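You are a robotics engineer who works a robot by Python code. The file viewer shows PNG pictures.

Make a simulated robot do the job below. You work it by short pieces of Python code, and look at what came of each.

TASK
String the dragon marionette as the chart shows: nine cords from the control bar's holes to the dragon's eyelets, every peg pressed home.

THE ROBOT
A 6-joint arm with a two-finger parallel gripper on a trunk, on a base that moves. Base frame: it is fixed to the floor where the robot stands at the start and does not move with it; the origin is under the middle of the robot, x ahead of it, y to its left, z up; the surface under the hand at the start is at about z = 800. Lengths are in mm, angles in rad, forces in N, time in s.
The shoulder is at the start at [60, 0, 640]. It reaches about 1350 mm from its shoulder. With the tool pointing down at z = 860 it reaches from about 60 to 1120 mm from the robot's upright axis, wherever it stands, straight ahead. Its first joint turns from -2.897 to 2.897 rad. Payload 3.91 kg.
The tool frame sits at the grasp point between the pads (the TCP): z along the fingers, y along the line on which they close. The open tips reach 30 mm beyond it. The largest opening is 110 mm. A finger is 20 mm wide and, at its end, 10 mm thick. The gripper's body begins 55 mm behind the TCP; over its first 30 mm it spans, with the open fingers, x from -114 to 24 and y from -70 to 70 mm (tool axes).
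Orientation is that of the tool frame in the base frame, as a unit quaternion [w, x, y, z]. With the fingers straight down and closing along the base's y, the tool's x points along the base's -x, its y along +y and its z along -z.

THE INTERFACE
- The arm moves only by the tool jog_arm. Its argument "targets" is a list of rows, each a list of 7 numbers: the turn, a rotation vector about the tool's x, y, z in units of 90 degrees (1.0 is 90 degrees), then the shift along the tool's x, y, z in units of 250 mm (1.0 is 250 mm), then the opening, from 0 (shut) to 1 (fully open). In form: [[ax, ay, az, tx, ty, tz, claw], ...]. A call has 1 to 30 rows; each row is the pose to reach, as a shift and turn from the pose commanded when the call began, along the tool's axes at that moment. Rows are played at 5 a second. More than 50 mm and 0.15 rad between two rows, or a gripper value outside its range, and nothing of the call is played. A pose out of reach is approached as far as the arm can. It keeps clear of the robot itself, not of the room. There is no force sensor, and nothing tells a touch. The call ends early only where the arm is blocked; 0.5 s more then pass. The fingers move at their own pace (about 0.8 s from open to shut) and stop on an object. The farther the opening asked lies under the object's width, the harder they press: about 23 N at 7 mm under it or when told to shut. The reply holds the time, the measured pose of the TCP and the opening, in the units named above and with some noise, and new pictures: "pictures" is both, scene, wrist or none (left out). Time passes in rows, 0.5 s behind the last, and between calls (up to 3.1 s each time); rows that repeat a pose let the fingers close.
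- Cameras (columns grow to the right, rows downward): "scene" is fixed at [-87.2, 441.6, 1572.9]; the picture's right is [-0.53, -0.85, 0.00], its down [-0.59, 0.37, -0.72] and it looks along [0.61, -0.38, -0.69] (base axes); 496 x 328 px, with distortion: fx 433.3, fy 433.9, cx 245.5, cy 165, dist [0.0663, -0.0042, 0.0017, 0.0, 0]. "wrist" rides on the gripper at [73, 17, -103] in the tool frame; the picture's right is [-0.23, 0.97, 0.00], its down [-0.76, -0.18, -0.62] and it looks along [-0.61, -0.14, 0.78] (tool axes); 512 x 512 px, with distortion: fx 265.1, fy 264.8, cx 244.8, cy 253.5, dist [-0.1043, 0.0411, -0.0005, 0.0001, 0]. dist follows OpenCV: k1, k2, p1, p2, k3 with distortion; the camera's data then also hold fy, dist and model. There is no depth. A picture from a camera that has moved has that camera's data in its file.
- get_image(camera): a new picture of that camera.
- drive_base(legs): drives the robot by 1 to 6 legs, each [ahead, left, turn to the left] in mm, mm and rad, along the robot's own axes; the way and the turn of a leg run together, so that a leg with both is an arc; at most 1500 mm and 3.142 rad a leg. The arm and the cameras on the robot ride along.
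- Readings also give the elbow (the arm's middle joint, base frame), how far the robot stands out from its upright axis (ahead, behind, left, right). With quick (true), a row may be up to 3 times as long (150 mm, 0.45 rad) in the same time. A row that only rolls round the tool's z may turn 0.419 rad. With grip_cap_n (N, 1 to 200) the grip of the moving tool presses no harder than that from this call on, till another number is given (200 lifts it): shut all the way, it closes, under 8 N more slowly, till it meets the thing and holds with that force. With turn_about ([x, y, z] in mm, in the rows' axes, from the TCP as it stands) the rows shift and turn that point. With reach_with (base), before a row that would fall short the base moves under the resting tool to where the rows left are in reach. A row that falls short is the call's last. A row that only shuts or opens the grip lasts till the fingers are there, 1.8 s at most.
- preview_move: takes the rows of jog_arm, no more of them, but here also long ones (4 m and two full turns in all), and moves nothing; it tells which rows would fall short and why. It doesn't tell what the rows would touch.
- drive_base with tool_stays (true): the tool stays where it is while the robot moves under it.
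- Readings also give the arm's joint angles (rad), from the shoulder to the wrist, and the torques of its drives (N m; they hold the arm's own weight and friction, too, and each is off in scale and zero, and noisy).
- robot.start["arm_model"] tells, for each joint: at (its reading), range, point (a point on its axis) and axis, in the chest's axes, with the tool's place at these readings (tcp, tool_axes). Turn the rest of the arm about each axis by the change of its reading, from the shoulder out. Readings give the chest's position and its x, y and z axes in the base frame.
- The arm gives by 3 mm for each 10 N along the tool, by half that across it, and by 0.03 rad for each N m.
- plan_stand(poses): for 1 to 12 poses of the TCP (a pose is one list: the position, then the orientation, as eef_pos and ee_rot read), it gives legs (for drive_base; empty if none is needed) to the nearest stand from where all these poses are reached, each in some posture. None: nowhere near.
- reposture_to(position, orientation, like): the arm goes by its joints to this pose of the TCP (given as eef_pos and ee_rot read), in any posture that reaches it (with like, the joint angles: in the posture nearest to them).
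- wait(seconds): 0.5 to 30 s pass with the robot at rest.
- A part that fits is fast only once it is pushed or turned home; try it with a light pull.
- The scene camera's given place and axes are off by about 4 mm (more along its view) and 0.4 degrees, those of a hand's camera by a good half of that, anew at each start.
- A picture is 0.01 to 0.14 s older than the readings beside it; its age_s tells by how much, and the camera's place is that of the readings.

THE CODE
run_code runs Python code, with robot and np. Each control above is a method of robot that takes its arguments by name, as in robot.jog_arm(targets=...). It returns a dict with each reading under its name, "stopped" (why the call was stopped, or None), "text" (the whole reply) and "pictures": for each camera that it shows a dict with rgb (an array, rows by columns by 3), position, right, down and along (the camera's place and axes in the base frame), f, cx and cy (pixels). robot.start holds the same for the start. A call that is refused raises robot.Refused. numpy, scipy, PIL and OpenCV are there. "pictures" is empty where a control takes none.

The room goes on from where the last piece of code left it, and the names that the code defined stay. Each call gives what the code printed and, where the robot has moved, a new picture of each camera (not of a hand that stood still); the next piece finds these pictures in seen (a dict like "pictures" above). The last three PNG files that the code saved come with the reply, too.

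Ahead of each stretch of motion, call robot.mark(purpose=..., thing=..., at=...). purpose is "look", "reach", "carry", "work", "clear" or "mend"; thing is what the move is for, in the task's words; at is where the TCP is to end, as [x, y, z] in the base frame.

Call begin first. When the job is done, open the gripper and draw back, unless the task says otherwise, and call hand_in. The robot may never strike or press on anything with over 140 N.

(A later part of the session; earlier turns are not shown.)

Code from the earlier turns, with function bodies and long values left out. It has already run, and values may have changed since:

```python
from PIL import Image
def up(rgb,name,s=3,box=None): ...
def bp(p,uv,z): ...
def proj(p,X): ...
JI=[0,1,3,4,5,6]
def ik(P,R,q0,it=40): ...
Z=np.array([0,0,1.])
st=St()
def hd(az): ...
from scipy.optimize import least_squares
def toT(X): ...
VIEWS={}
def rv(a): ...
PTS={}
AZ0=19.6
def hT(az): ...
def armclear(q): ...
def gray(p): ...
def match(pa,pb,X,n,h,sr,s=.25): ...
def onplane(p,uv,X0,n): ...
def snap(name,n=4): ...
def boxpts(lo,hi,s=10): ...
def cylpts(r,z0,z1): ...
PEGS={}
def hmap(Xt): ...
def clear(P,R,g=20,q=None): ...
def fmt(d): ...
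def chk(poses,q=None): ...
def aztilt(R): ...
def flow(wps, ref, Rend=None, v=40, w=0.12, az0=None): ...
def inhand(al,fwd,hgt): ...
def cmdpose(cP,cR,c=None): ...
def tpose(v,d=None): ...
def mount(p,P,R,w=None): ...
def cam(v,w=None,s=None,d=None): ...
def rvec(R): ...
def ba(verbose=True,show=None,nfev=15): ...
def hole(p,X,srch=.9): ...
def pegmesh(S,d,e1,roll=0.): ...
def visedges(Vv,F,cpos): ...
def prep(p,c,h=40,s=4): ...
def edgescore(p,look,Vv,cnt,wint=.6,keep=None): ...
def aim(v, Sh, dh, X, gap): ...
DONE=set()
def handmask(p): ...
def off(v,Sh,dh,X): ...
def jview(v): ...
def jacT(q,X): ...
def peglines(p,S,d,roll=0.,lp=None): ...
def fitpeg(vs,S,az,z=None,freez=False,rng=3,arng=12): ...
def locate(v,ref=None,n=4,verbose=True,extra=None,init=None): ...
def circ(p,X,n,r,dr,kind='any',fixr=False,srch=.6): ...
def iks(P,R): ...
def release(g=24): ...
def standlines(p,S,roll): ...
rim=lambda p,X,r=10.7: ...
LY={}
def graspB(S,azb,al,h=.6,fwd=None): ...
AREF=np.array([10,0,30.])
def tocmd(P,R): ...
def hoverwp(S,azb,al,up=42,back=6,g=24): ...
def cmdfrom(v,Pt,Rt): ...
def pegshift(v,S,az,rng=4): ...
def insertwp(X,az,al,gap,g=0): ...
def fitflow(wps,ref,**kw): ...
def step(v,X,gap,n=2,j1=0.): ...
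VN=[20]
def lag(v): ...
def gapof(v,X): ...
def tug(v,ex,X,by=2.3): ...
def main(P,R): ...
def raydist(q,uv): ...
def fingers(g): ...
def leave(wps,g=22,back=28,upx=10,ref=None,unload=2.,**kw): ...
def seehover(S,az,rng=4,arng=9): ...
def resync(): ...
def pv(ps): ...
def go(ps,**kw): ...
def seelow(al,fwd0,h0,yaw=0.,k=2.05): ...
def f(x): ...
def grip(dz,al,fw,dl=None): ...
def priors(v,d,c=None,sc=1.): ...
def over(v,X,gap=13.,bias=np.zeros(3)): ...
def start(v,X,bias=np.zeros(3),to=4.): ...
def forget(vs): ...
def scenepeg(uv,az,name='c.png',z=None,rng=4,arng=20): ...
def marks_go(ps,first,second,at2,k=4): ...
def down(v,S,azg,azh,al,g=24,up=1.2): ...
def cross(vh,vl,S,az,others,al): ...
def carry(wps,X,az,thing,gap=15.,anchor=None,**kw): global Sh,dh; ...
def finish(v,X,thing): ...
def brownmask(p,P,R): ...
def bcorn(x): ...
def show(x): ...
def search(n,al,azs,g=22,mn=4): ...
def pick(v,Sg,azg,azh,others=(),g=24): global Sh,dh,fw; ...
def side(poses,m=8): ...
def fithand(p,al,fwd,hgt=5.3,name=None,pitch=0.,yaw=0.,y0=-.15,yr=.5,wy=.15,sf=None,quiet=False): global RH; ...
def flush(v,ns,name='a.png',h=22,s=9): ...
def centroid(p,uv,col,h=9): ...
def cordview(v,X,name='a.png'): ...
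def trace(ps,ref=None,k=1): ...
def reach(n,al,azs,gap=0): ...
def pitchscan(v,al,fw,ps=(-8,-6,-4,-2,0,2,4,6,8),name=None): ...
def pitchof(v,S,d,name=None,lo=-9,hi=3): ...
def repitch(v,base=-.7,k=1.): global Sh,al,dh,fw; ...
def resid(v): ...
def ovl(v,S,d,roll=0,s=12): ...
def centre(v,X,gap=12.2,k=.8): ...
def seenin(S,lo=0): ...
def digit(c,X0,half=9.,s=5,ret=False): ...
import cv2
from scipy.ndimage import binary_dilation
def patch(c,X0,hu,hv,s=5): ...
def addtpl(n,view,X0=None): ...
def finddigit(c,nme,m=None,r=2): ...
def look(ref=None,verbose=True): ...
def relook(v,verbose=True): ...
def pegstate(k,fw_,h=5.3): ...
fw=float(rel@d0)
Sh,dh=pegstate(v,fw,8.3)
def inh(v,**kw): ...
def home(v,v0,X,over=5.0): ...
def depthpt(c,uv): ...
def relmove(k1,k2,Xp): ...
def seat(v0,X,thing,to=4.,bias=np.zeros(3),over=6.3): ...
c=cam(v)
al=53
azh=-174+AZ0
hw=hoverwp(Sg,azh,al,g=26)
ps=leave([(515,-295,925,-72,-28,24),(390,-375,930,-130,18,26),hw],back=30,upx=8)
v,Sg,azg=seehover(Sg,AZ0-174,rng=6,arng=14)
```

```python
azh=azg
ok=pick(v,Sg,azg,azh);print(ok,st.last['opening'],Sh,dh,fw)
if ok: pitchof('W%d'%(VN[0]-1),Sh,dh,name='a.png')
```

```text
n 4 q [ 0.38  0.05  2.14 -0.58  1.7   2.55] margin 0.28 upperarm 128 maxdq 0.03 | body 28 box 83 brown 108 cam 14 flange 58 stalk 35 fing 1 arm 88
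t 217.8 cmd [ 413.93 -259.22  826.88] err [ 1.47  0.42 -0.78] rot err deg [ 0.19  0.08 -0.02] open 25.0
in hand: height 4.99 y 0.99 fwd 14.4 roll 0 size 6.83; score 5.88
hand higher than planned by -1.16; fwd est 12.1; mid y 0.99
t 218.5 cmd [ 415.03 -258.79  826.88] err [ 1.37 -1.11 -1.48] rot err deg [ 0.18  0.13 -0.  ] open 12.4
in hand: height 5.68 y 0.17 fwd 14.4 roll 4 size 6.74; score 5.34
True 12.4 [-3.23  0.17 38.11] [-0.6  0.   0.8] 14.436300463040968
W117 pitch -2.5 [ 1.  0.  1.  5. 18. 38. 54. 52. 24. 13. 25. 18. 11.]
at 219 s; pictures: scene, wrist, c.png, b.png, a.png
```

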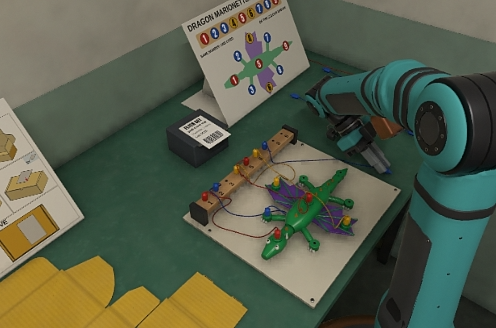

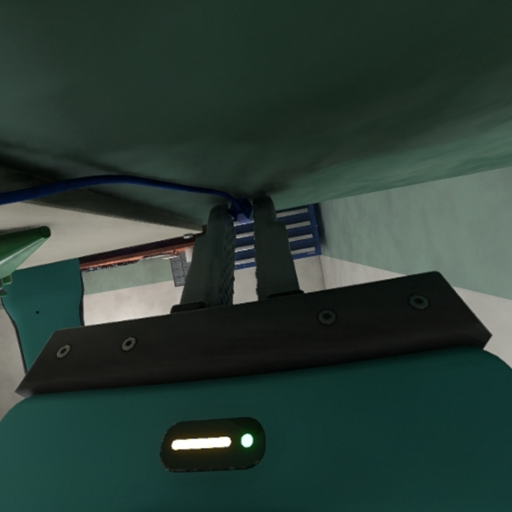

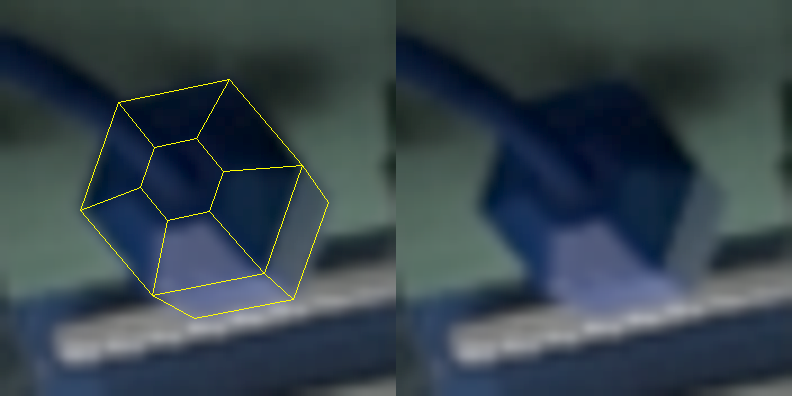

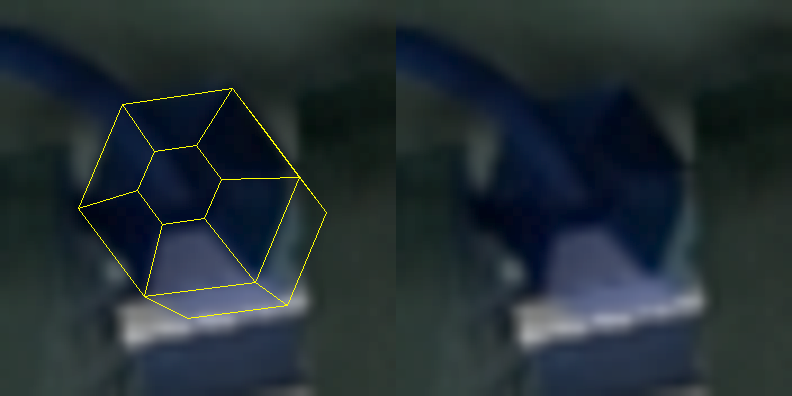

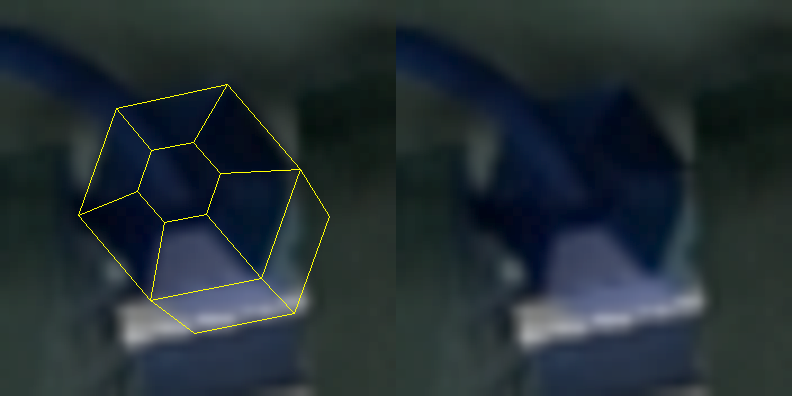

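```python
X=PTS['E7']
wps=[(285,-385,865,-174,45,0),(395,-350,1010,-135,10,0),(445,-270,985,-100,-22,0),(422,-226,890,-86,-36,0)]
ps=fitflow(wps+[insertwp(X,-85,al,15)],Sh);print(fmt(side(ps)));q=st.q;m6=[]
for P,R,g in ps: q,e=ik(P,R,q);m6.append(q[5])
print(np.round(m6,2));assert max(m6)<1.87
v=carry(wps,X,-85,'blue cord 7, to the far hind leg eyelet',anchor=PTS['H7']);pitchof(v,Sh,dh);resid(v)
```

```text
body 26 box 81 brown 24 cam 35 flange 78 stalk 56
[1.7  1.7  1.68 1.66 1.63 1.61 1.59 1.57 1.55 1.53 1.52 1.52 1.53 1.56 1.59 1.63 1.67 1.7  1.71 1.68 1.64 1.61]
n 22 q [ 0.4  -0.08  2.12  0.42  1.61  0.65] margin 0.30 upperarm 131 maxdq 0.11 | body 48 box 81 brown 31 cam 35 flange 78 stalk 56 fing 15 arm 109
farthest from anchor 298
t 223.7 cmd [476.07 -85.36 867.91] err [ 1.73 -0.84  2.19] rot err deg [-0.14  0.05  0.13] open 12.4
W118 H8 E8 E3 D5 D6 D7 rms 0.08 true-cmd [1.02 0.33 0.54] [-0.19 -0.03  0.11]
in hand: height 5.58 y 0.11 fwd 14.4 roll 0 size 6.79; score 5.89
tip-hole: along hand 0.14, across 0.93; shoulder gap 15.48; lean 0.09 deg
W118 pitch -1.2 [ 3.  3.  3.  3.  3.  9. 21. 34. 38. 29. 13.  2.  7.]
{'H8': [0.03, 0.09], 'E8': [0.02, 0.1], 'E3': [0.04, -0.04], 'D5': [0.01, -0.01], 'D6': [0.03, 0.01], 'D7': [-0.15, -0.17]}
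at 224 s; pictures: scene, wrist, b.png, a.png
```

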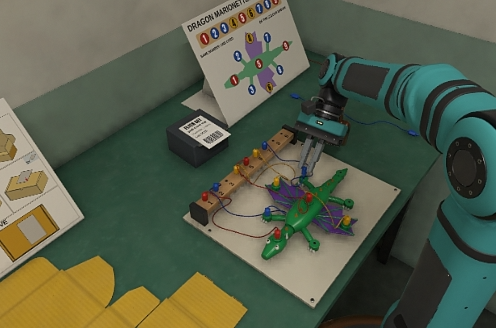

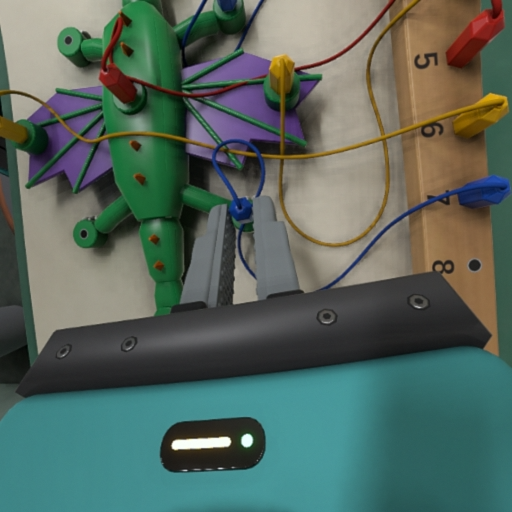

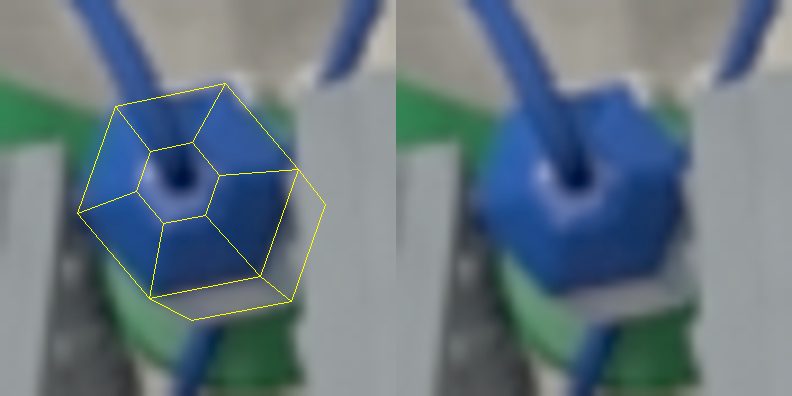

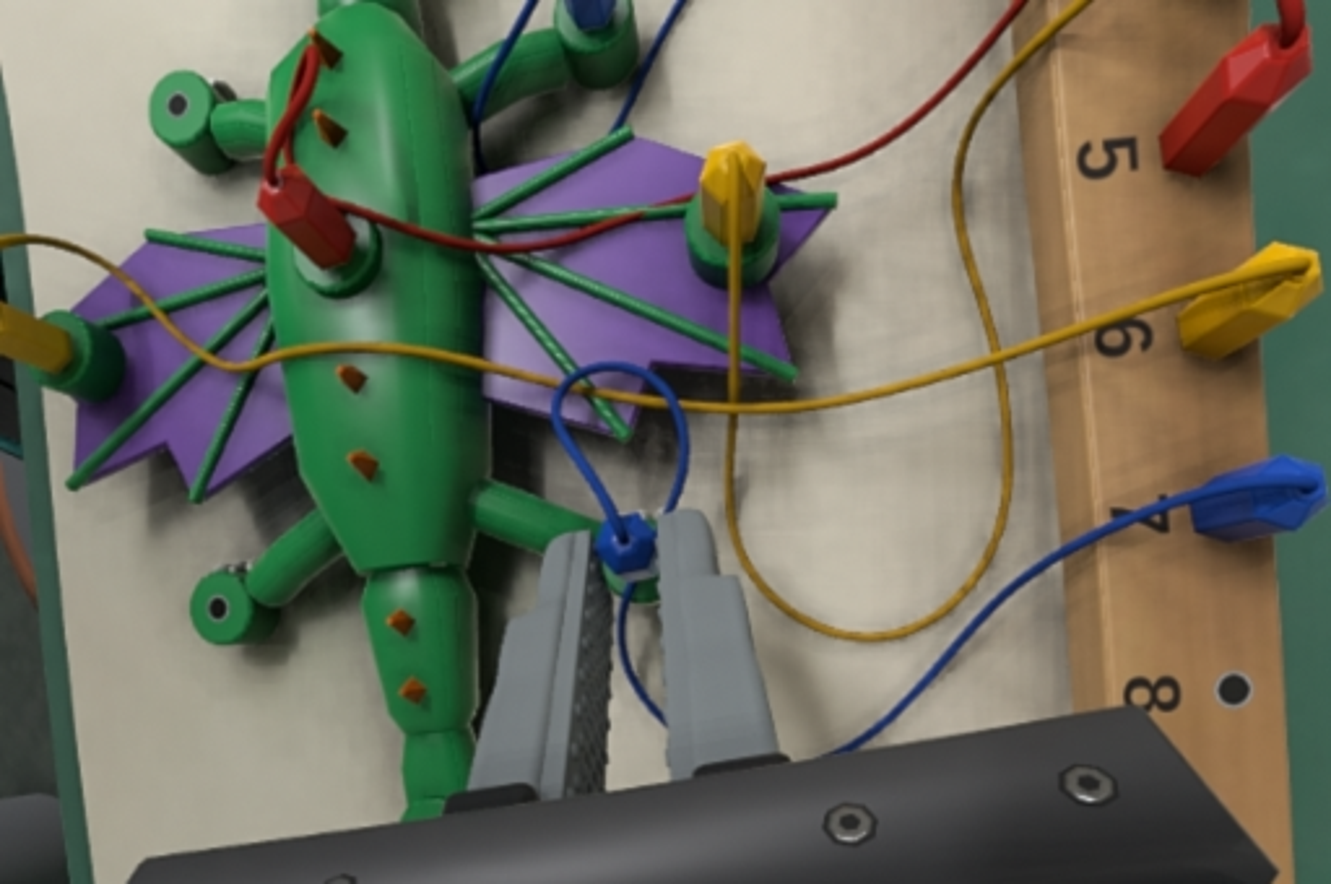

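```python
robot.mark(purpose='mend',thing='blue cord 7: its loop lies across the far hind leg eyelet, draw it off',at=(st.P+hT(0)*32-hT(90)*20-Z*4).tolist())
Pk=st.P.copy();ps=[(Pk+hT(0)*a+hT(90)*b+Z*z,st.R,0) for a,b,z in[(10,-4,6),(24,-13,6),(32,-20,-4)]];print(chk(ps));go(ps)
v=look();off(v,Sh,dh,X);up(VIEWS[v]['rgb'],'a.png',4,(100,90,420,330))
```

```text
n 3 q [ 0.39 -0.02  2.06  0.42  1.6   0.66] margin 0.39 upperarm 136 maxdq 0.03 | body 82 box 77 brown 27 cam 179 flange 125 stalk 188 fing 21 arm 166
t 224.9 cmd [512.92 -93.47 863.91] err [ 1.58 -0.63  1.39] rot err deg [-0.12  0.08  0.07] open 12.4
W119 E7 E9 H8 E8 E3 D5 D6 D7 rms 0.09 true-cmd [ 1.84 -0.58  0.53] [-0.19 -0.02  0.08]
tip-hole: along hand 24.06, across 31.41; shoulder gap 11.45; lean 0.09 deg
at 225 s; pictures: scene, wrist, a.png
```

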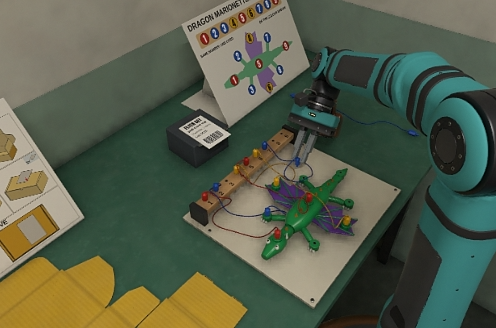

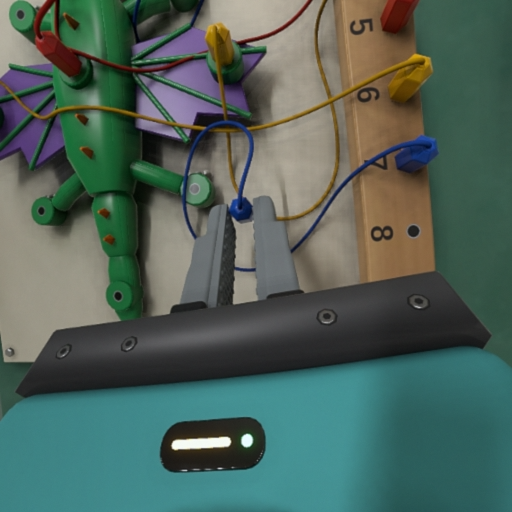

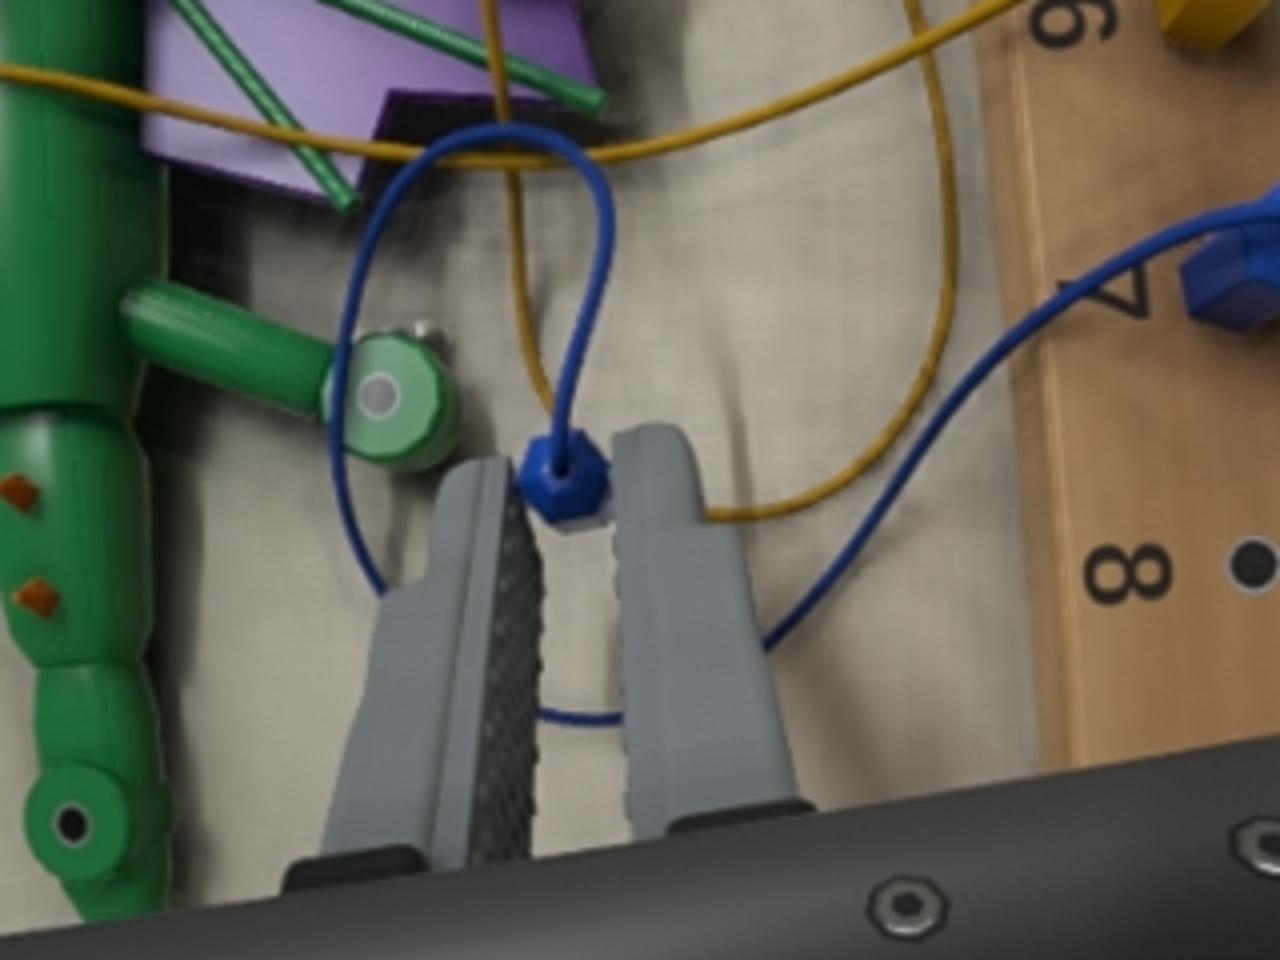

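```python
robot.mark(purpose='carry',thing='blue cord 7, to the far hind leg eyelet',at=(Pk-Z*15).tolist())
dl=step(v,X,12.6);Pe=st.P+dl
ps=[(Pe+hT(0)*a+hT(90)*b+Z*z,st.R,0) for a,b,z in[(18,-18,1),(4,-11,1),(-.3,-2,.5),(0,0,0)]];go(ps)
v=look();off(v,Sh,dh,X);up(VIEWS[v]['rgb'],'a.png',4,(100,90,420,330));cordview(v,X,'b.png')
```

```text
step [-38.58   8.75   1.15] dq [ 12.87 -65.58  65.56  -6.16   4.7  -10.47]
t 226.4 cmd [474.34 -84.72 865.06] err [1.96 0.02 2.44] rot err deg [-0.14  0.05  0.13] open 12.4
W120 H8 E8 E3 D5 D6 D7 rms 0.10 true-cmd [ 0.32 -0.4   0.41] [-0.18 -0.01  0.08]
tip-hole: along hand -0.80, across -1.32; shoulder gap 12.50; lean 0.09 deg
at 226 s; pictures: scene, wrist, a.png, b.png
```

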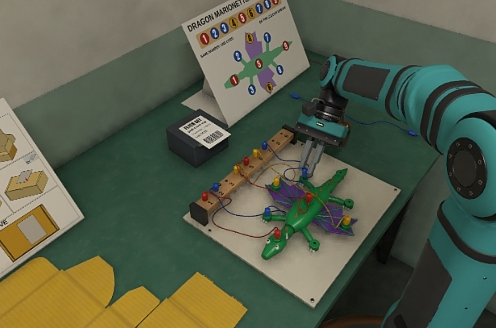

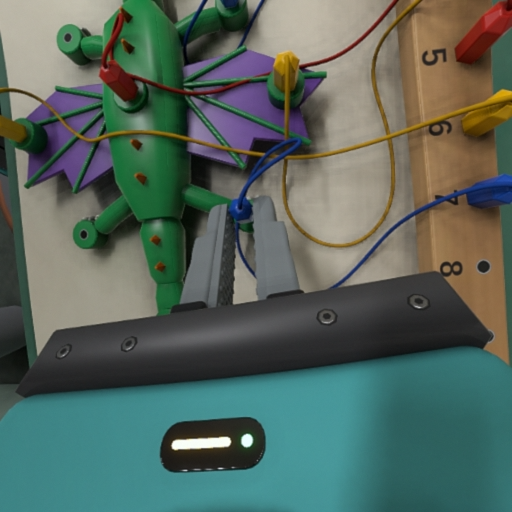

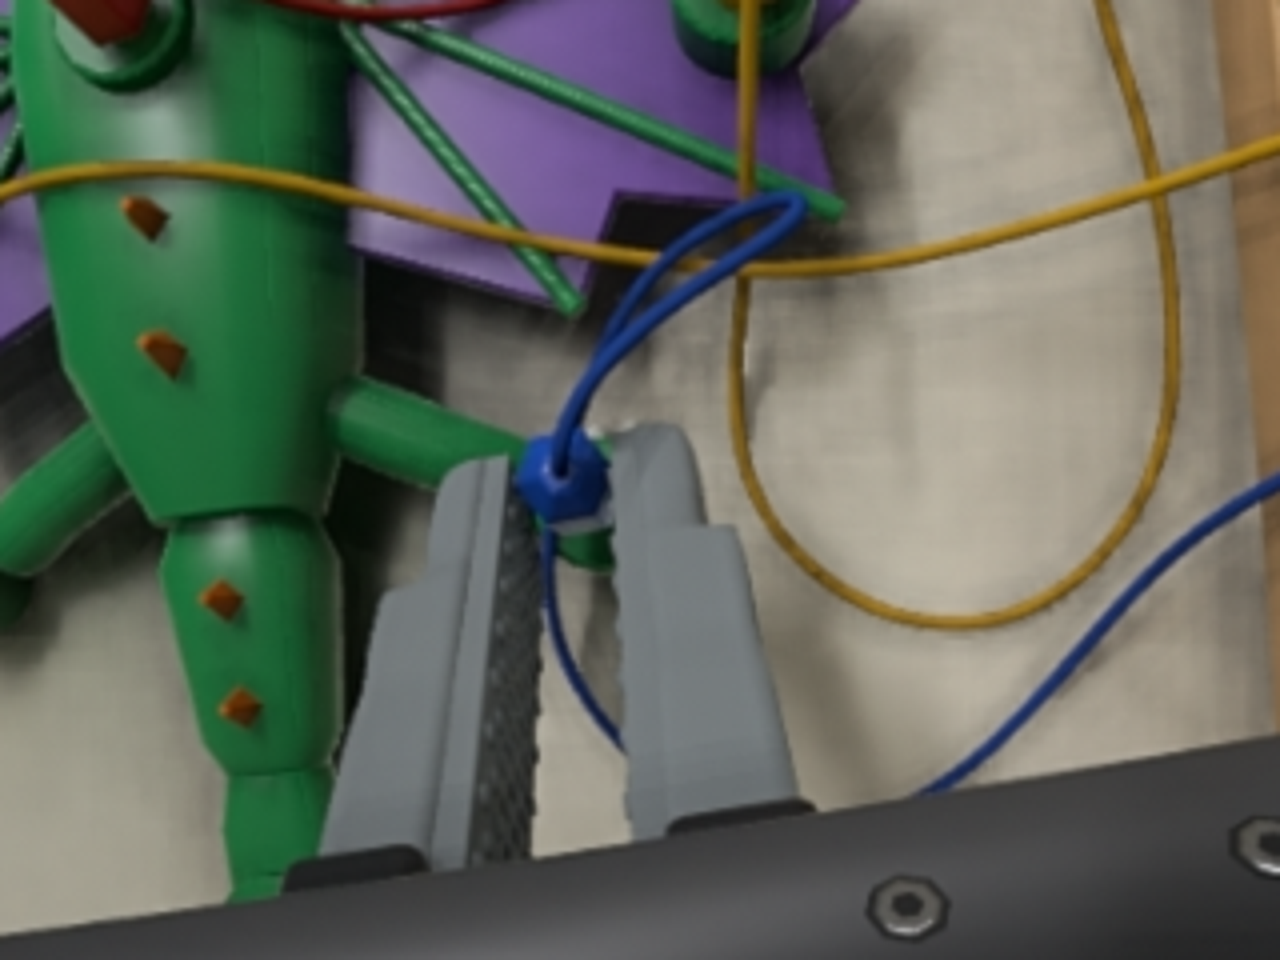

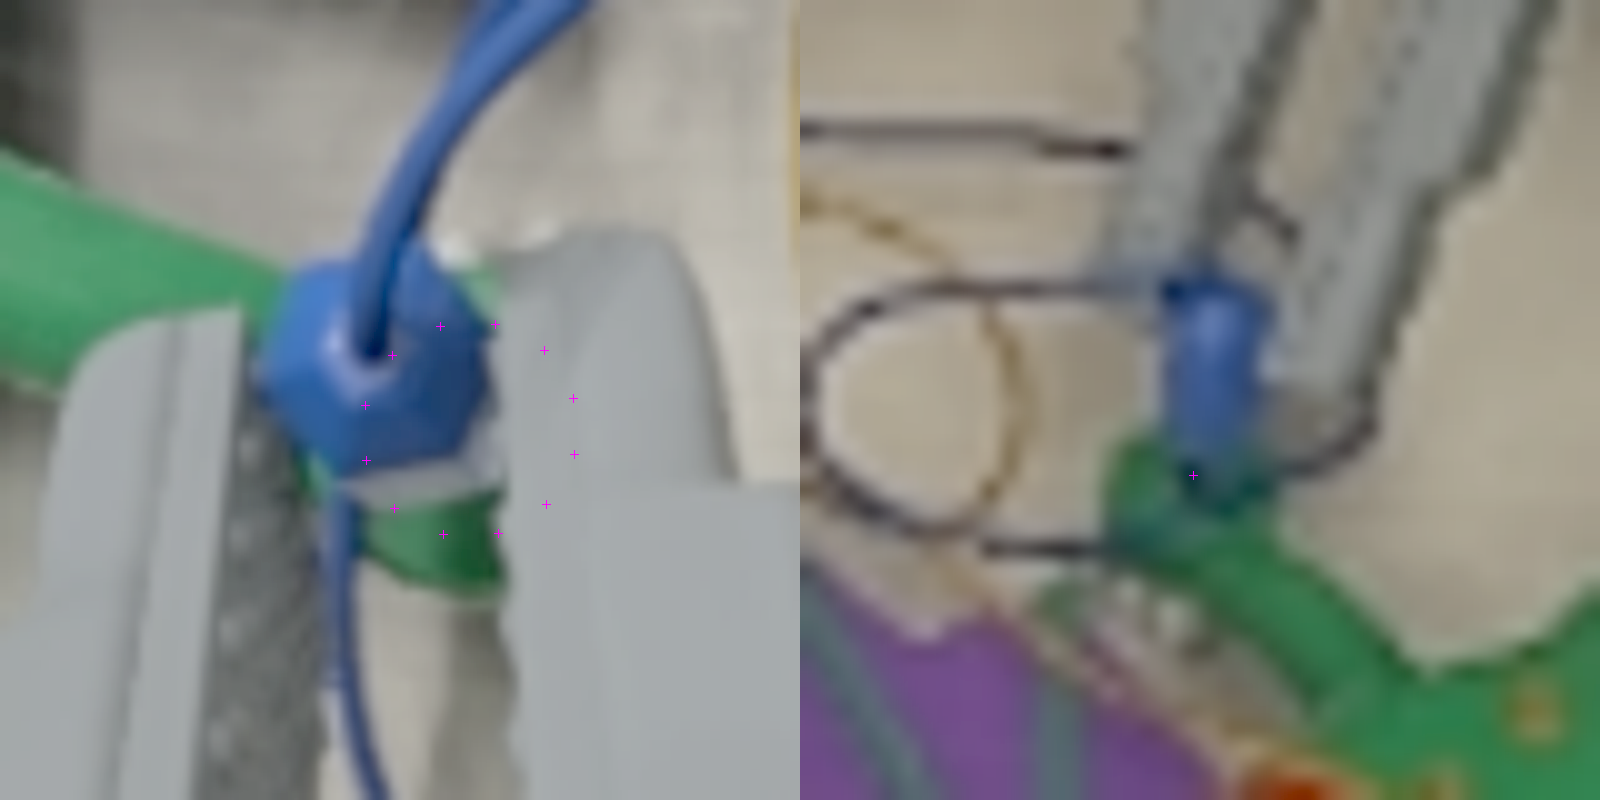

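```python
v,ok=finish(v,X,'blue peg of cord 7 into the far hind leg eyelet');cordview(v,X,'a.png')
```

```text
step [ 1.53 -0.18 -0.3 ] dq [-0.86  2.73 -2.13  0.41 -0.86  0.45]
t 227.0 cmd [475.56 -84.87 864.76] err [ 1.44 -0.33  1.84] rot err deg [-0.14  0.05  0.13] open 12.4
W121 H8 E8 E3 D5 D6 D7 rms 0.09 true-cmd [-0.15 -0.71  0.85] [-0.19 -0.03  0.08]
tip-hole: along hand -0.07, across -0.81; shoulder gap 12.63; lean 0.10 deg
step [ 0.77  0.27 -8.63] dq [ -1.09   7.1    9.91   0.35 -15.93  -6.04]
t 228.0 cmd [476.33 -84.59 856.12] err [ 0.17 -0.41  2.78] rot err deg [ 0.09  0.07 -0.06] open 12.4
W122 H8 E8 E3 D5 D6 D7 rms 0.10 true-cmd [ 0.12 -1.38  1.82] [0.09 0.03 0.03]
tip-hole: along hand 0.50, across 0.04; shoulder gap 5.07; lean 0.19 deg
extra lag 1.07 [-0.62, -15.16, -1.15, -15.41, -0.18, -0.15, -0.29]
in hand: height 5.52 y 0.08 fwd 14.4 roll 1 size 6.92; score 5.40
t 229.1 cmd [476.33 -84.59 845.82] err [ 0.17 -1.41  6.38] rot err deg [0.59 0.31 0.08] open 12.4
W123 H8 E8 E3 D5 D6 D7 rms 0.10 true-cmd [ 0.21 -1.65  5.2 ] [0.57 0.27 0.05]
tip-hole: along hand 0.38, across -0.00; shoulder gap -1.66; lean 0.72 deg
pressed: extra lag 4.64 [-0.31, -10.48, -1.1, -12.03, -1.21, -2.42, -0.27]
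in hand: height 4.84 y -0.17 fwd 14.4 roll 1 size 7.02; score 5.61
t 230.2 cmd [476.33 -84.59 853.47] err [-0.03 -0.91 -0.77] rot err deg [-0.32  0.16  0.19] open 12.4
W124 H8 E8 E3 D5 D6 D7 rms 0.10 true-cmd [ 0.07 -1.08 -2.03] [-0.32 -0.    0.09]
pull: hand rose 0.08 of 3.0 [-0.95, -19.81, -1.32, -22.08, 1.15, 1.24, -0.26]
lag in pull -2.92; dense rise 0.05
seated
at 230 s; pictures: scene, wrist, b.png, a.png
```

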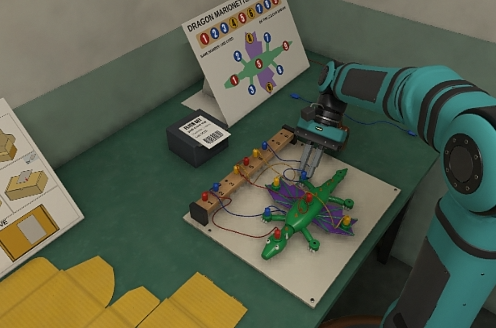

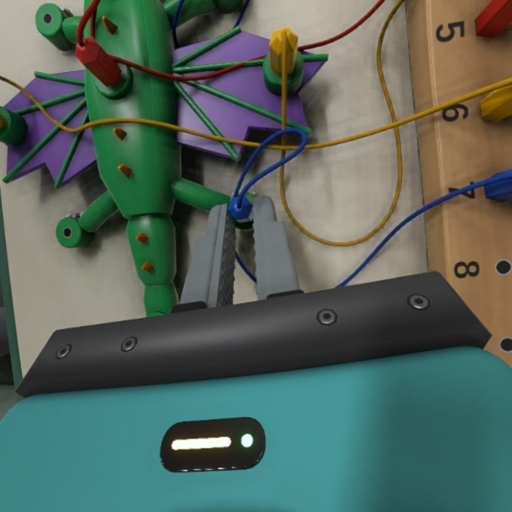

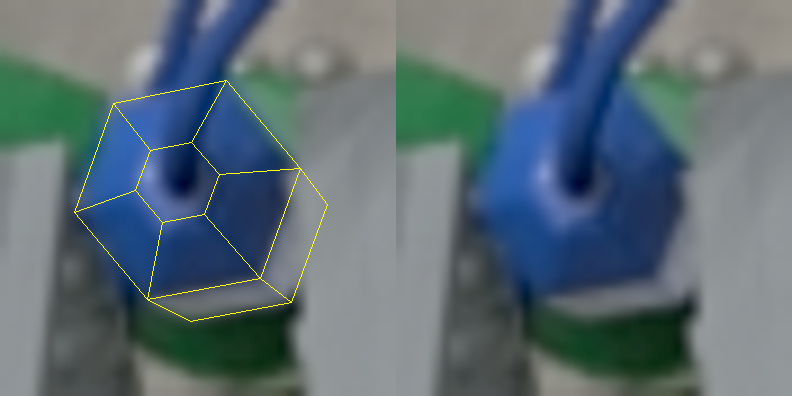

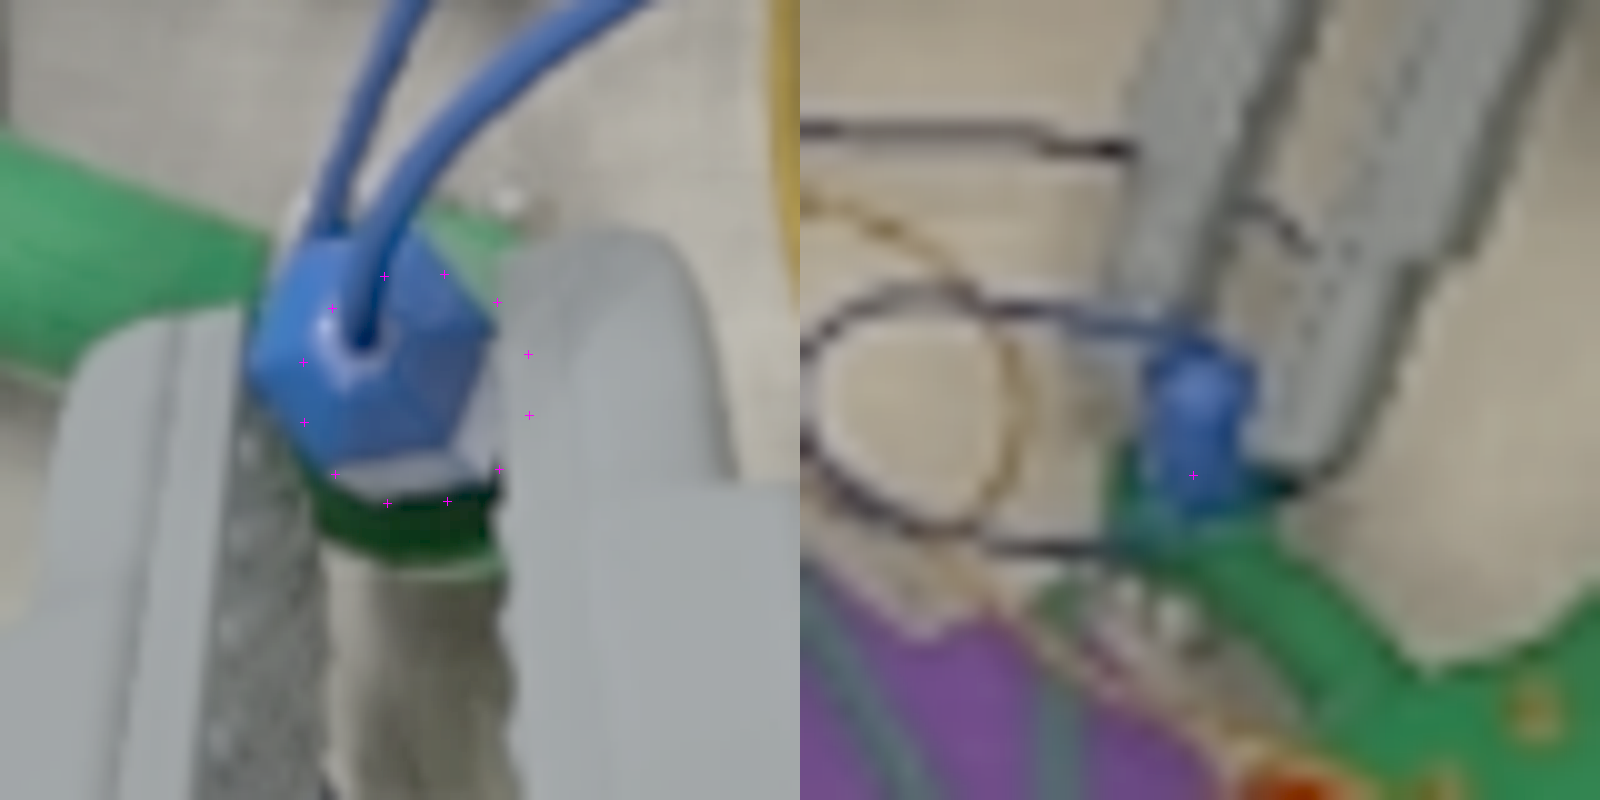

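```python
DONE.add('E7'); PEGS['e7']=(419,-219.7,843,7)
addtpl(8,'W119')
Sg,azg=LY['b2f'];print(toT(Sg),azg-AZ0)
al=48;azh=azg
P,R=graspB(Sg,azh,al);m=main(P,R);q=np.zeros(7);q[JI]=m[0];print(m,'ua %.0f'%armclear(q),fmt(clear(P,R,24,q)))
hw=hoverwp(Sg,azh,al,g=26)
ps=leave([(460,-315,925,-68,-22,24),(570,-470,920,-18,22,26),hw],back=28,upx=12);print(chk(ps[2:]),fmt(side(ps[2:])))
r=marks_go(ps,'the blue peg in the far hind leg','first peg of blue cord 8',graspB(Sg,azh,al)[0])
v,Sg,azg=seehover(Sg,azg,rng=4,arng=8)
```

```text
[ 648.96 -515.99  805.91] 7.463495911640397
(array([ 0.56,  0.22,  1.9 ,  1.04,  0.83, -1.7 ]), 0.66) ua 111 body 43 box 87 brown 114 cam 27 flange 69 stalk 49 fing 1 arm 103
n 21 q [ 0.57  0.18  1.87  0.99  0.88 -1.62] margin 0.31 upperarm 116 maxdq 0.23 | body 74 box 79 brown 29 cam 68 flange 110 stalk 89 fing 3 arm 144 body 62 box 79 brown 26 cam 68 flange 110 stalk 89
t 235.5 cmd [ 750.38 -285.91  868.74] err [ 0.62 -0.49 -0.14] rot err deg [ 0.3  -0.26  0.01] open 25.8
W125 peg [ 649.27 -515.08  805.91] az 7.6 shift [0.31 0.91 0.  ]
at 235 s; pictures: scene, wrist, b.png
```

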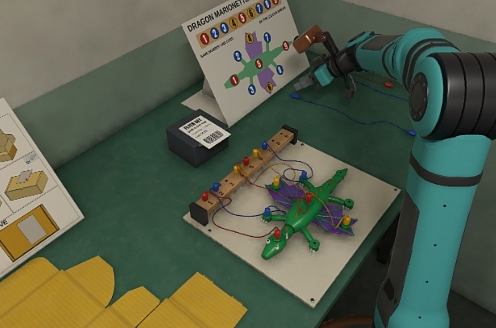

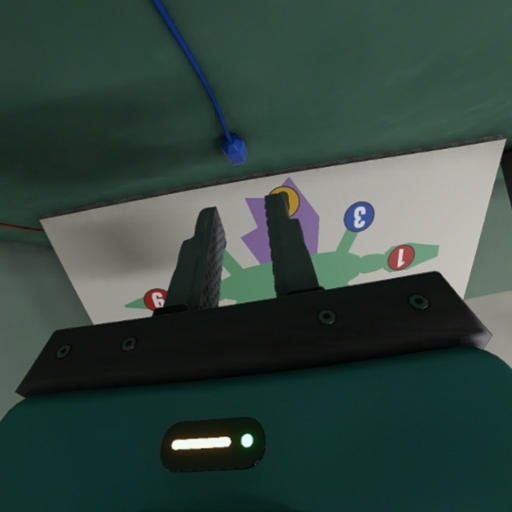

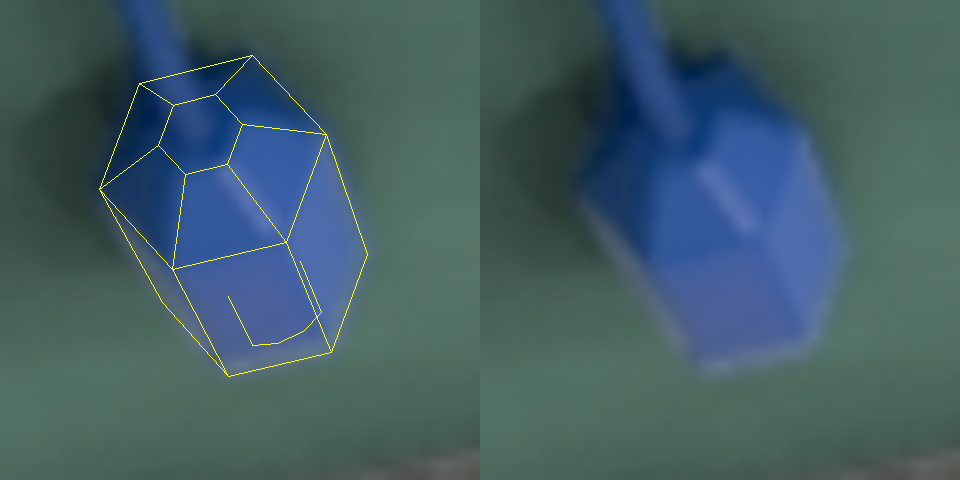

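```python
azh=azg
def pick(v,Sg,azg,azh,others=(),g=24):
    global Sh,dh,fw
    vl,e,ym,fe,dz=down(v,Sg,azg,azh,al,g=g);f0=2.4+20*np.cos(np.radians(al))
    if others: fw,hg=cross(v,vl,Sg,azg,list(others),al)
    else: fw=f0+(fe-f0)*.25;hg=5.4+dz*.8
    Image.open('b.png').save('c.png')
    if abs(ym)>3.5 or not(1.5<hg<7.3) or abs(fw-f0)>4: print('CHECK before closing');return False
    bk=float(np.clip(f0-fw,0,2.5)) if f0-fw>1.1 else 0.
    Sh,dh=grip(-max(0,5.3-hg),al,fw+bk,-hd(azh)*bk+(st.R[:,1]*ym if abs(ym)>2 else 0));fw+=bk
    return 11<st.last['opening']<14
ok=pick(v,Sg,azg,azh);print(ok,st.last['opening'],Sh,dh,fw)
if ok: pitchof('W%d'%(VN[0]-1),Sh,dh,name='a.png')
```

```text
n 4 q [ 0.56  0.21  1.9   1.03  0.83 -1.69] margin 0.67 upperarm 111 maxdq 0.02 | body 44 box 88 brown 115 cam 29 flange 71 stalk 51 fing 2 arm 105
t 236.9 cmd [ 756.17 -282.01  829.22] err [1.33 0.31 0.78] rot err deg [ 0.31 -0.18  0.01] open 24.9
in hand: height 3.51 y 0.12 fwd 15.8 roll -1 size 6.87; score 5.29
hand higher than planned by 1.23; fwd est 17.9; mid y 0.12
t 237.5 cmd [ 756.17 -282.01  827.38] err [2.53 0.01 2.62] rot err deg [ 0.31 -0.18  0.01] open 12.4
in hand: height 4.63 y -0.12 fwd 16.3 roll 1 size 6.81; score 4.99
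True 12.4 [-4.36 -0.12 39.03] [-0.67  0.    0.74] 16.32279228489448
W127 pitch -9.0 [49. 35. 15.  2.  4.  4.  4. 12. 20. 18.  9.  2.  5.]
at 238 s; pictures: scene, wrist, c.png, b.png, a.png
```

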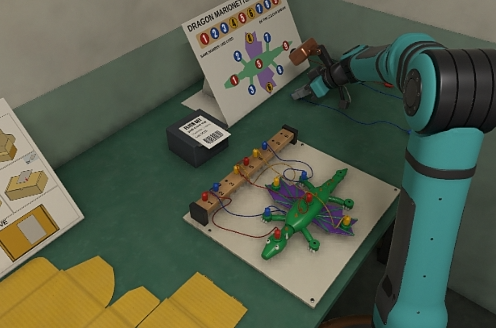

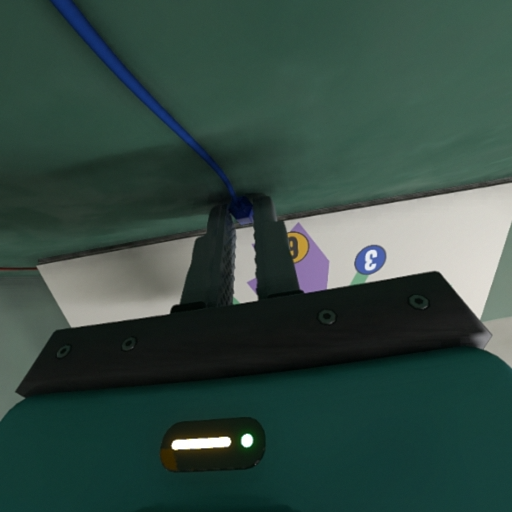

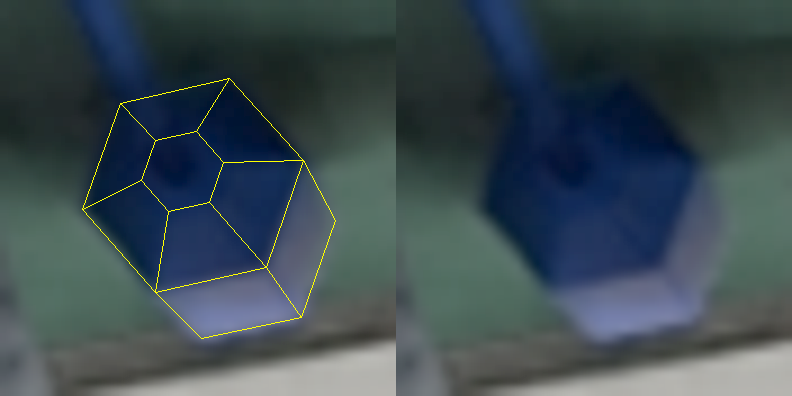

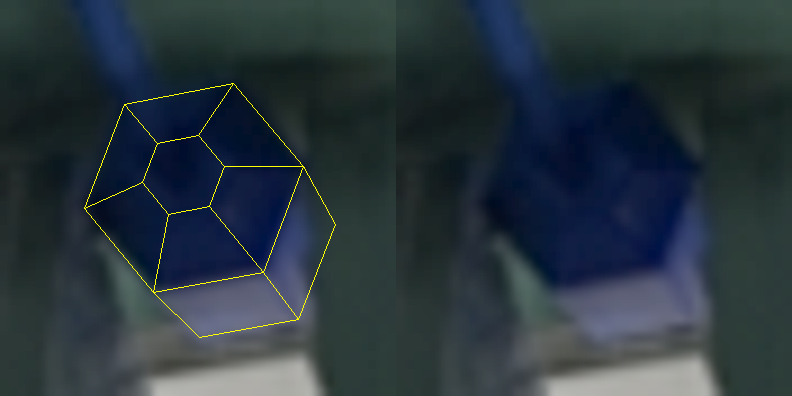

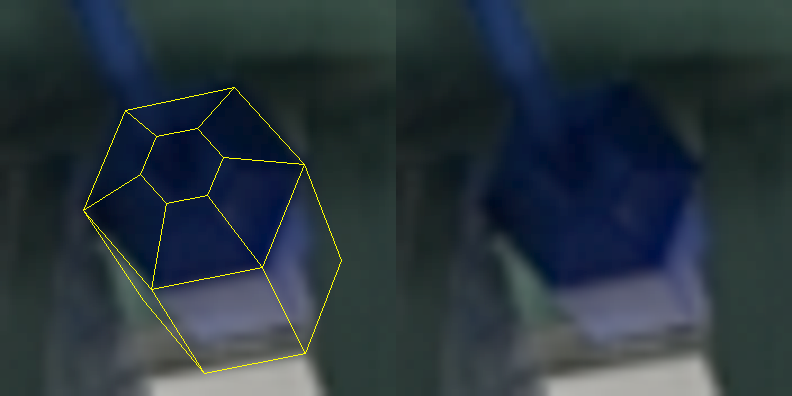

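```python
X=PTS['H8'];reach('H8',48,[-45,-56,-65])
wps=[(635,-510,860,5,41,0),(560,-405,955,-20,6,0),(533,-300,945,-43,-24,0),(539,-265,895,-54,-39,0)]
ps=fitflow(wps+[insertwp(X,-56,al,15)],Sh);print(fmt(side(ps)));q=st.q;m6=[]
for P,R,g in ps: q,e=ik(P,R,q);m6.append(q[5])
print(np.round(m6,2));assert max(m6)<1.92 and min(side(ps).values())>8
v=carry(wps,X,-56,'blue cord 8, to bar hole 8');pitchof(v,Sh,dh);resid(v)
```

```text
H8 48 -45 (array([0.19, 0.22, 1.76, 0.17, 1.87, 0.24]), 0.14) ua 97 body 55 box 93 brown 32 cam 196 flange 132 stalk 205 fing 2 arm 160
H8 48 -56 (array([0.24, 0.21, 1.78, 0.27, 1.84, 0.38]), 0.17) ua 101 body 55 box 93 brown 32 cam 196 flange 131 stalk 205 fing 2 arm 160
H8 48 -65 (array([0.27, 0.19, 1.81, 0.35, 1.8 , 0.49]), 0.21) ua 104 body 48 box 93 brown 32 cam 157 flange 131 stalk 205 fing 2 arm 163
body 60 box 69 brown 46 cam 46 flange 88 stalk 69
[0.84 0.86 0.89 0.94 1.01 1.09 1.19 1.29 1.38 1.48 1.57 1.66 1.74 1.81 1.86 1.88 1.88 1.86]
n 18 q [0.24 0.2  1.76 0.27 1.86 0.38] margin 0.12 upperarm 102 maxdq 0.23 | body 60 box 103 brown 46 cam 46 flange 88 stalk 69 fing 16 arm 124
t 241.7 cmd [615.63 -78.32 893.26] err [ 1.47 -4.28  1.34] rot err deg [ 0.18 -0.23 -0.04] open 12.4
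W128 E9 E8 D5 D6 rms 0.04 true-cmd [-0.46 -3.86  0.69] [ 0.08 -0.16  0.  ]
in hand: height 4.58 y -0.02 fwd 16.3 roll -0 size 6.87; score 5.66
tip-hole: along hand 1.91, across -3.14; shoulder gap 15.66; lean 0.23 deg
W128 pitch -0.8 [ 2.  2.  2.  3.  3.  4. 11. 22. 29. 27. 17.  8.  3.]
{'E9': [-0.03, 0.06], 'E8': [0.03, -0.03], 'D5': [-0.01, 0.03], 'D6': [-0.01, -0.06]}
at 242 s; pictures: scene, wrist, b.png, a.png
```

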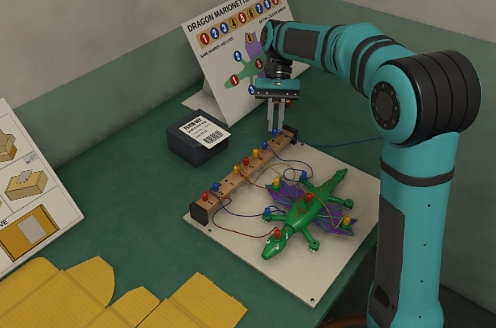

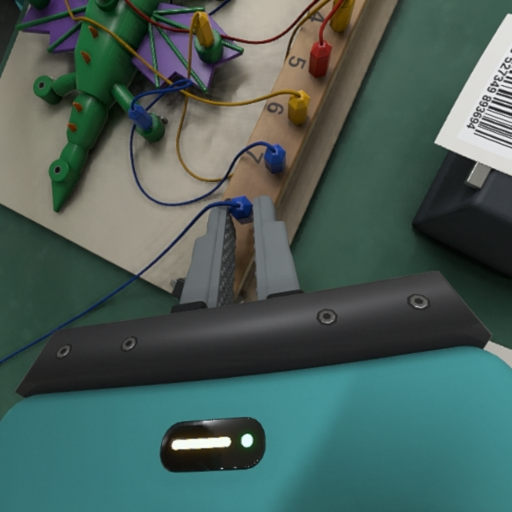

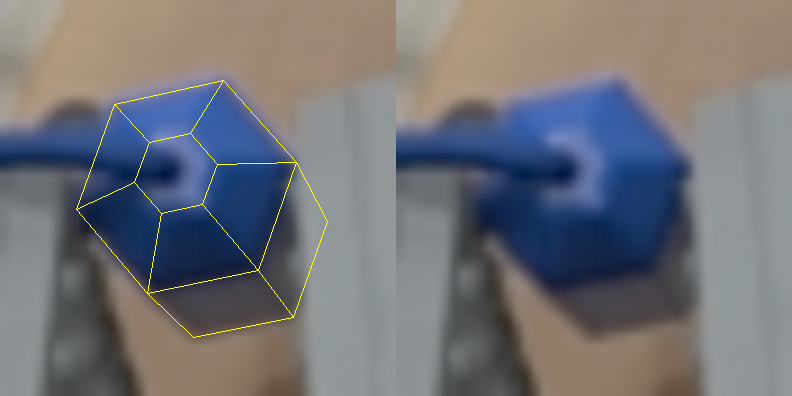

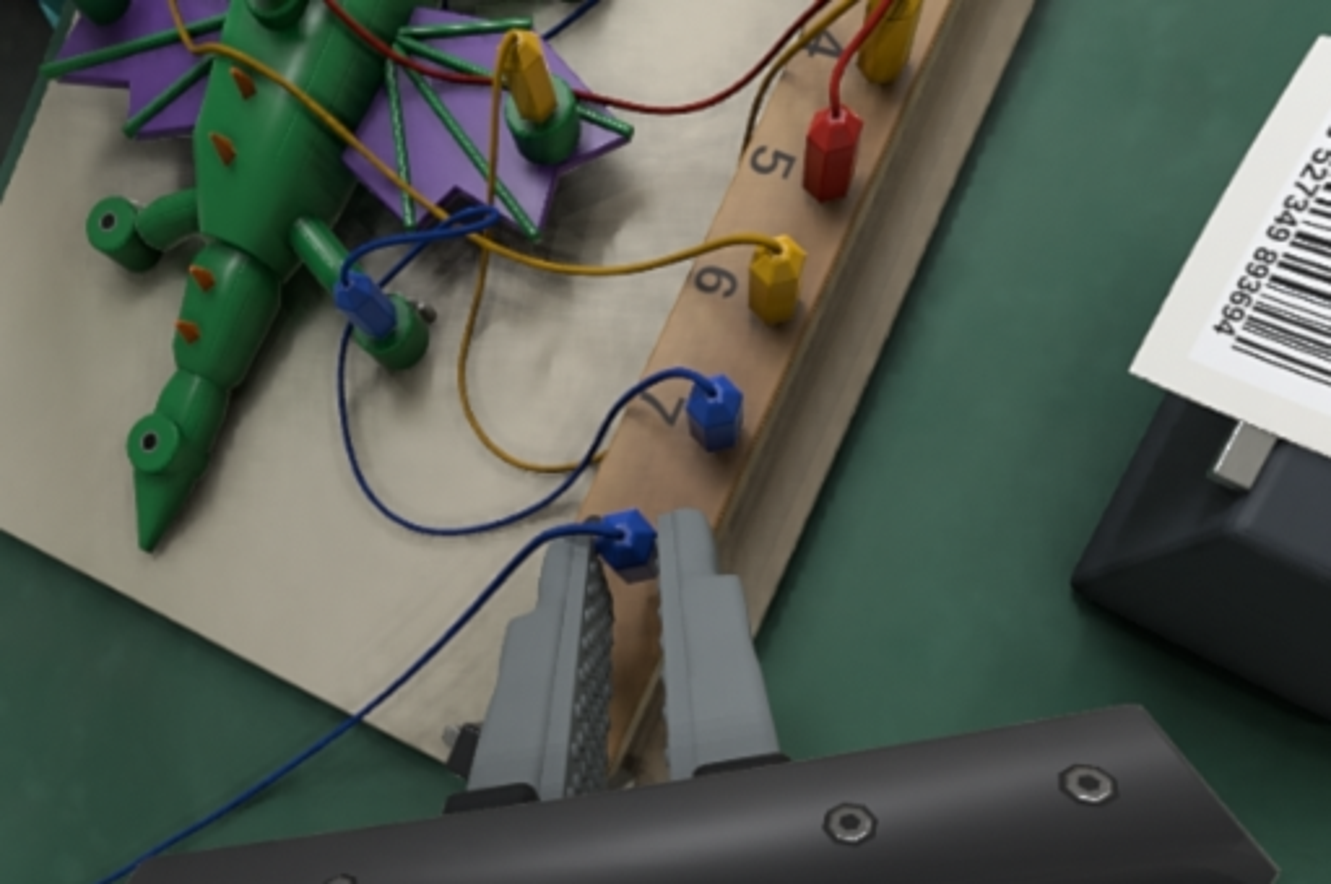

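```python
v,ok=finish(v,X,'blue peg of cord 8 into bar hole 8')
```

```text
step [ 0.33  3.67 -3.46] dq [-5.31  0.9   5.42  2.93 -7.42  3.13]
t 242.5 cmd [615.9  -75.38 889.8 ] err [ 1.1  -1.72  2.4 ] rot err deg [ 0.18 -0.23 -0.04] open 12.4
W129 E9 E8 D5 D6 rms 0.03 true-cmd [-0.87 -2.45  0.77] [ 0.05 -0.17  0.02]
tip-hole: along hand -0.77, across 0.25; shoulder gap 12.27; lean 0.22 deg
step [ 0.47 -0.65 -8.27] dq [  0.79   5.43   8.7   -1.58 -13.39  -4.71]
t 243.5 cmd [616.37 -76.04 881.53] err [1.13 0.44 5.67] rot err deg [ 0.26  0.01 -0.04] open 12.4
W130 E9 E8 D5 D6 rms 0.07 true-cmd [-0.02 -0.57  3.23] [ 0.21 -0.04  0.02]
tip-hole: along hand -0.58, across 2.06; shoulder gap 6.54; lean 0.31 deg
extra lag 2.54 [-1.27, -29.12, -0.99, -15.51, 0.02, -0.42, -0.26]
in hand: height 4.64 y -0.01 fwd 16.3 roll -1 size 6.86; score 5.63
t 244.5 cmd [616.37 -76.04 871.23] err [ 1.13 -1.66  9.57] rot err deg [0.83 0.44 0.07] open 12.8
W131 E9 E8 D5 D6 rms 0.05 true-cmd [ 1.   -1.26  8.83] [0.65 0.35 0.04]
tip-hole: along hand 0.21, across 2.21; shoulder gap 2.07; lean 0.83 deg
pressed: extra lag 8.37 [-1.35, -21.98, -1.22, -9.48, -0.88, -2.77, -0.31]
in hand: height 3.79 y -0.66 fwd 16.3 roll 0 size 7.17; score 5.44
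t 245.4 cmd [616.37 -76.04 882.6 ] err [ 1.63 -0.86  0.9 ] rot err deg [ 0.19 -0.    0.13] open 12.5
W132 E9 E8 D5 D6 rms 0.07 true-cmd [ 0.86 -0.49 -0.  ] [ 0.06 -0.18  0.03]
pull: hand rose 2.23 of 3.0 [-0.77, -33.63, -1.31, -18.67, 0.31, 1.11, -0.2]
lag in pull -0.77; dense rise 2.48
PULL FREED IT
CHECK
at 245 s; pictures: scene, wrist, b.png
```

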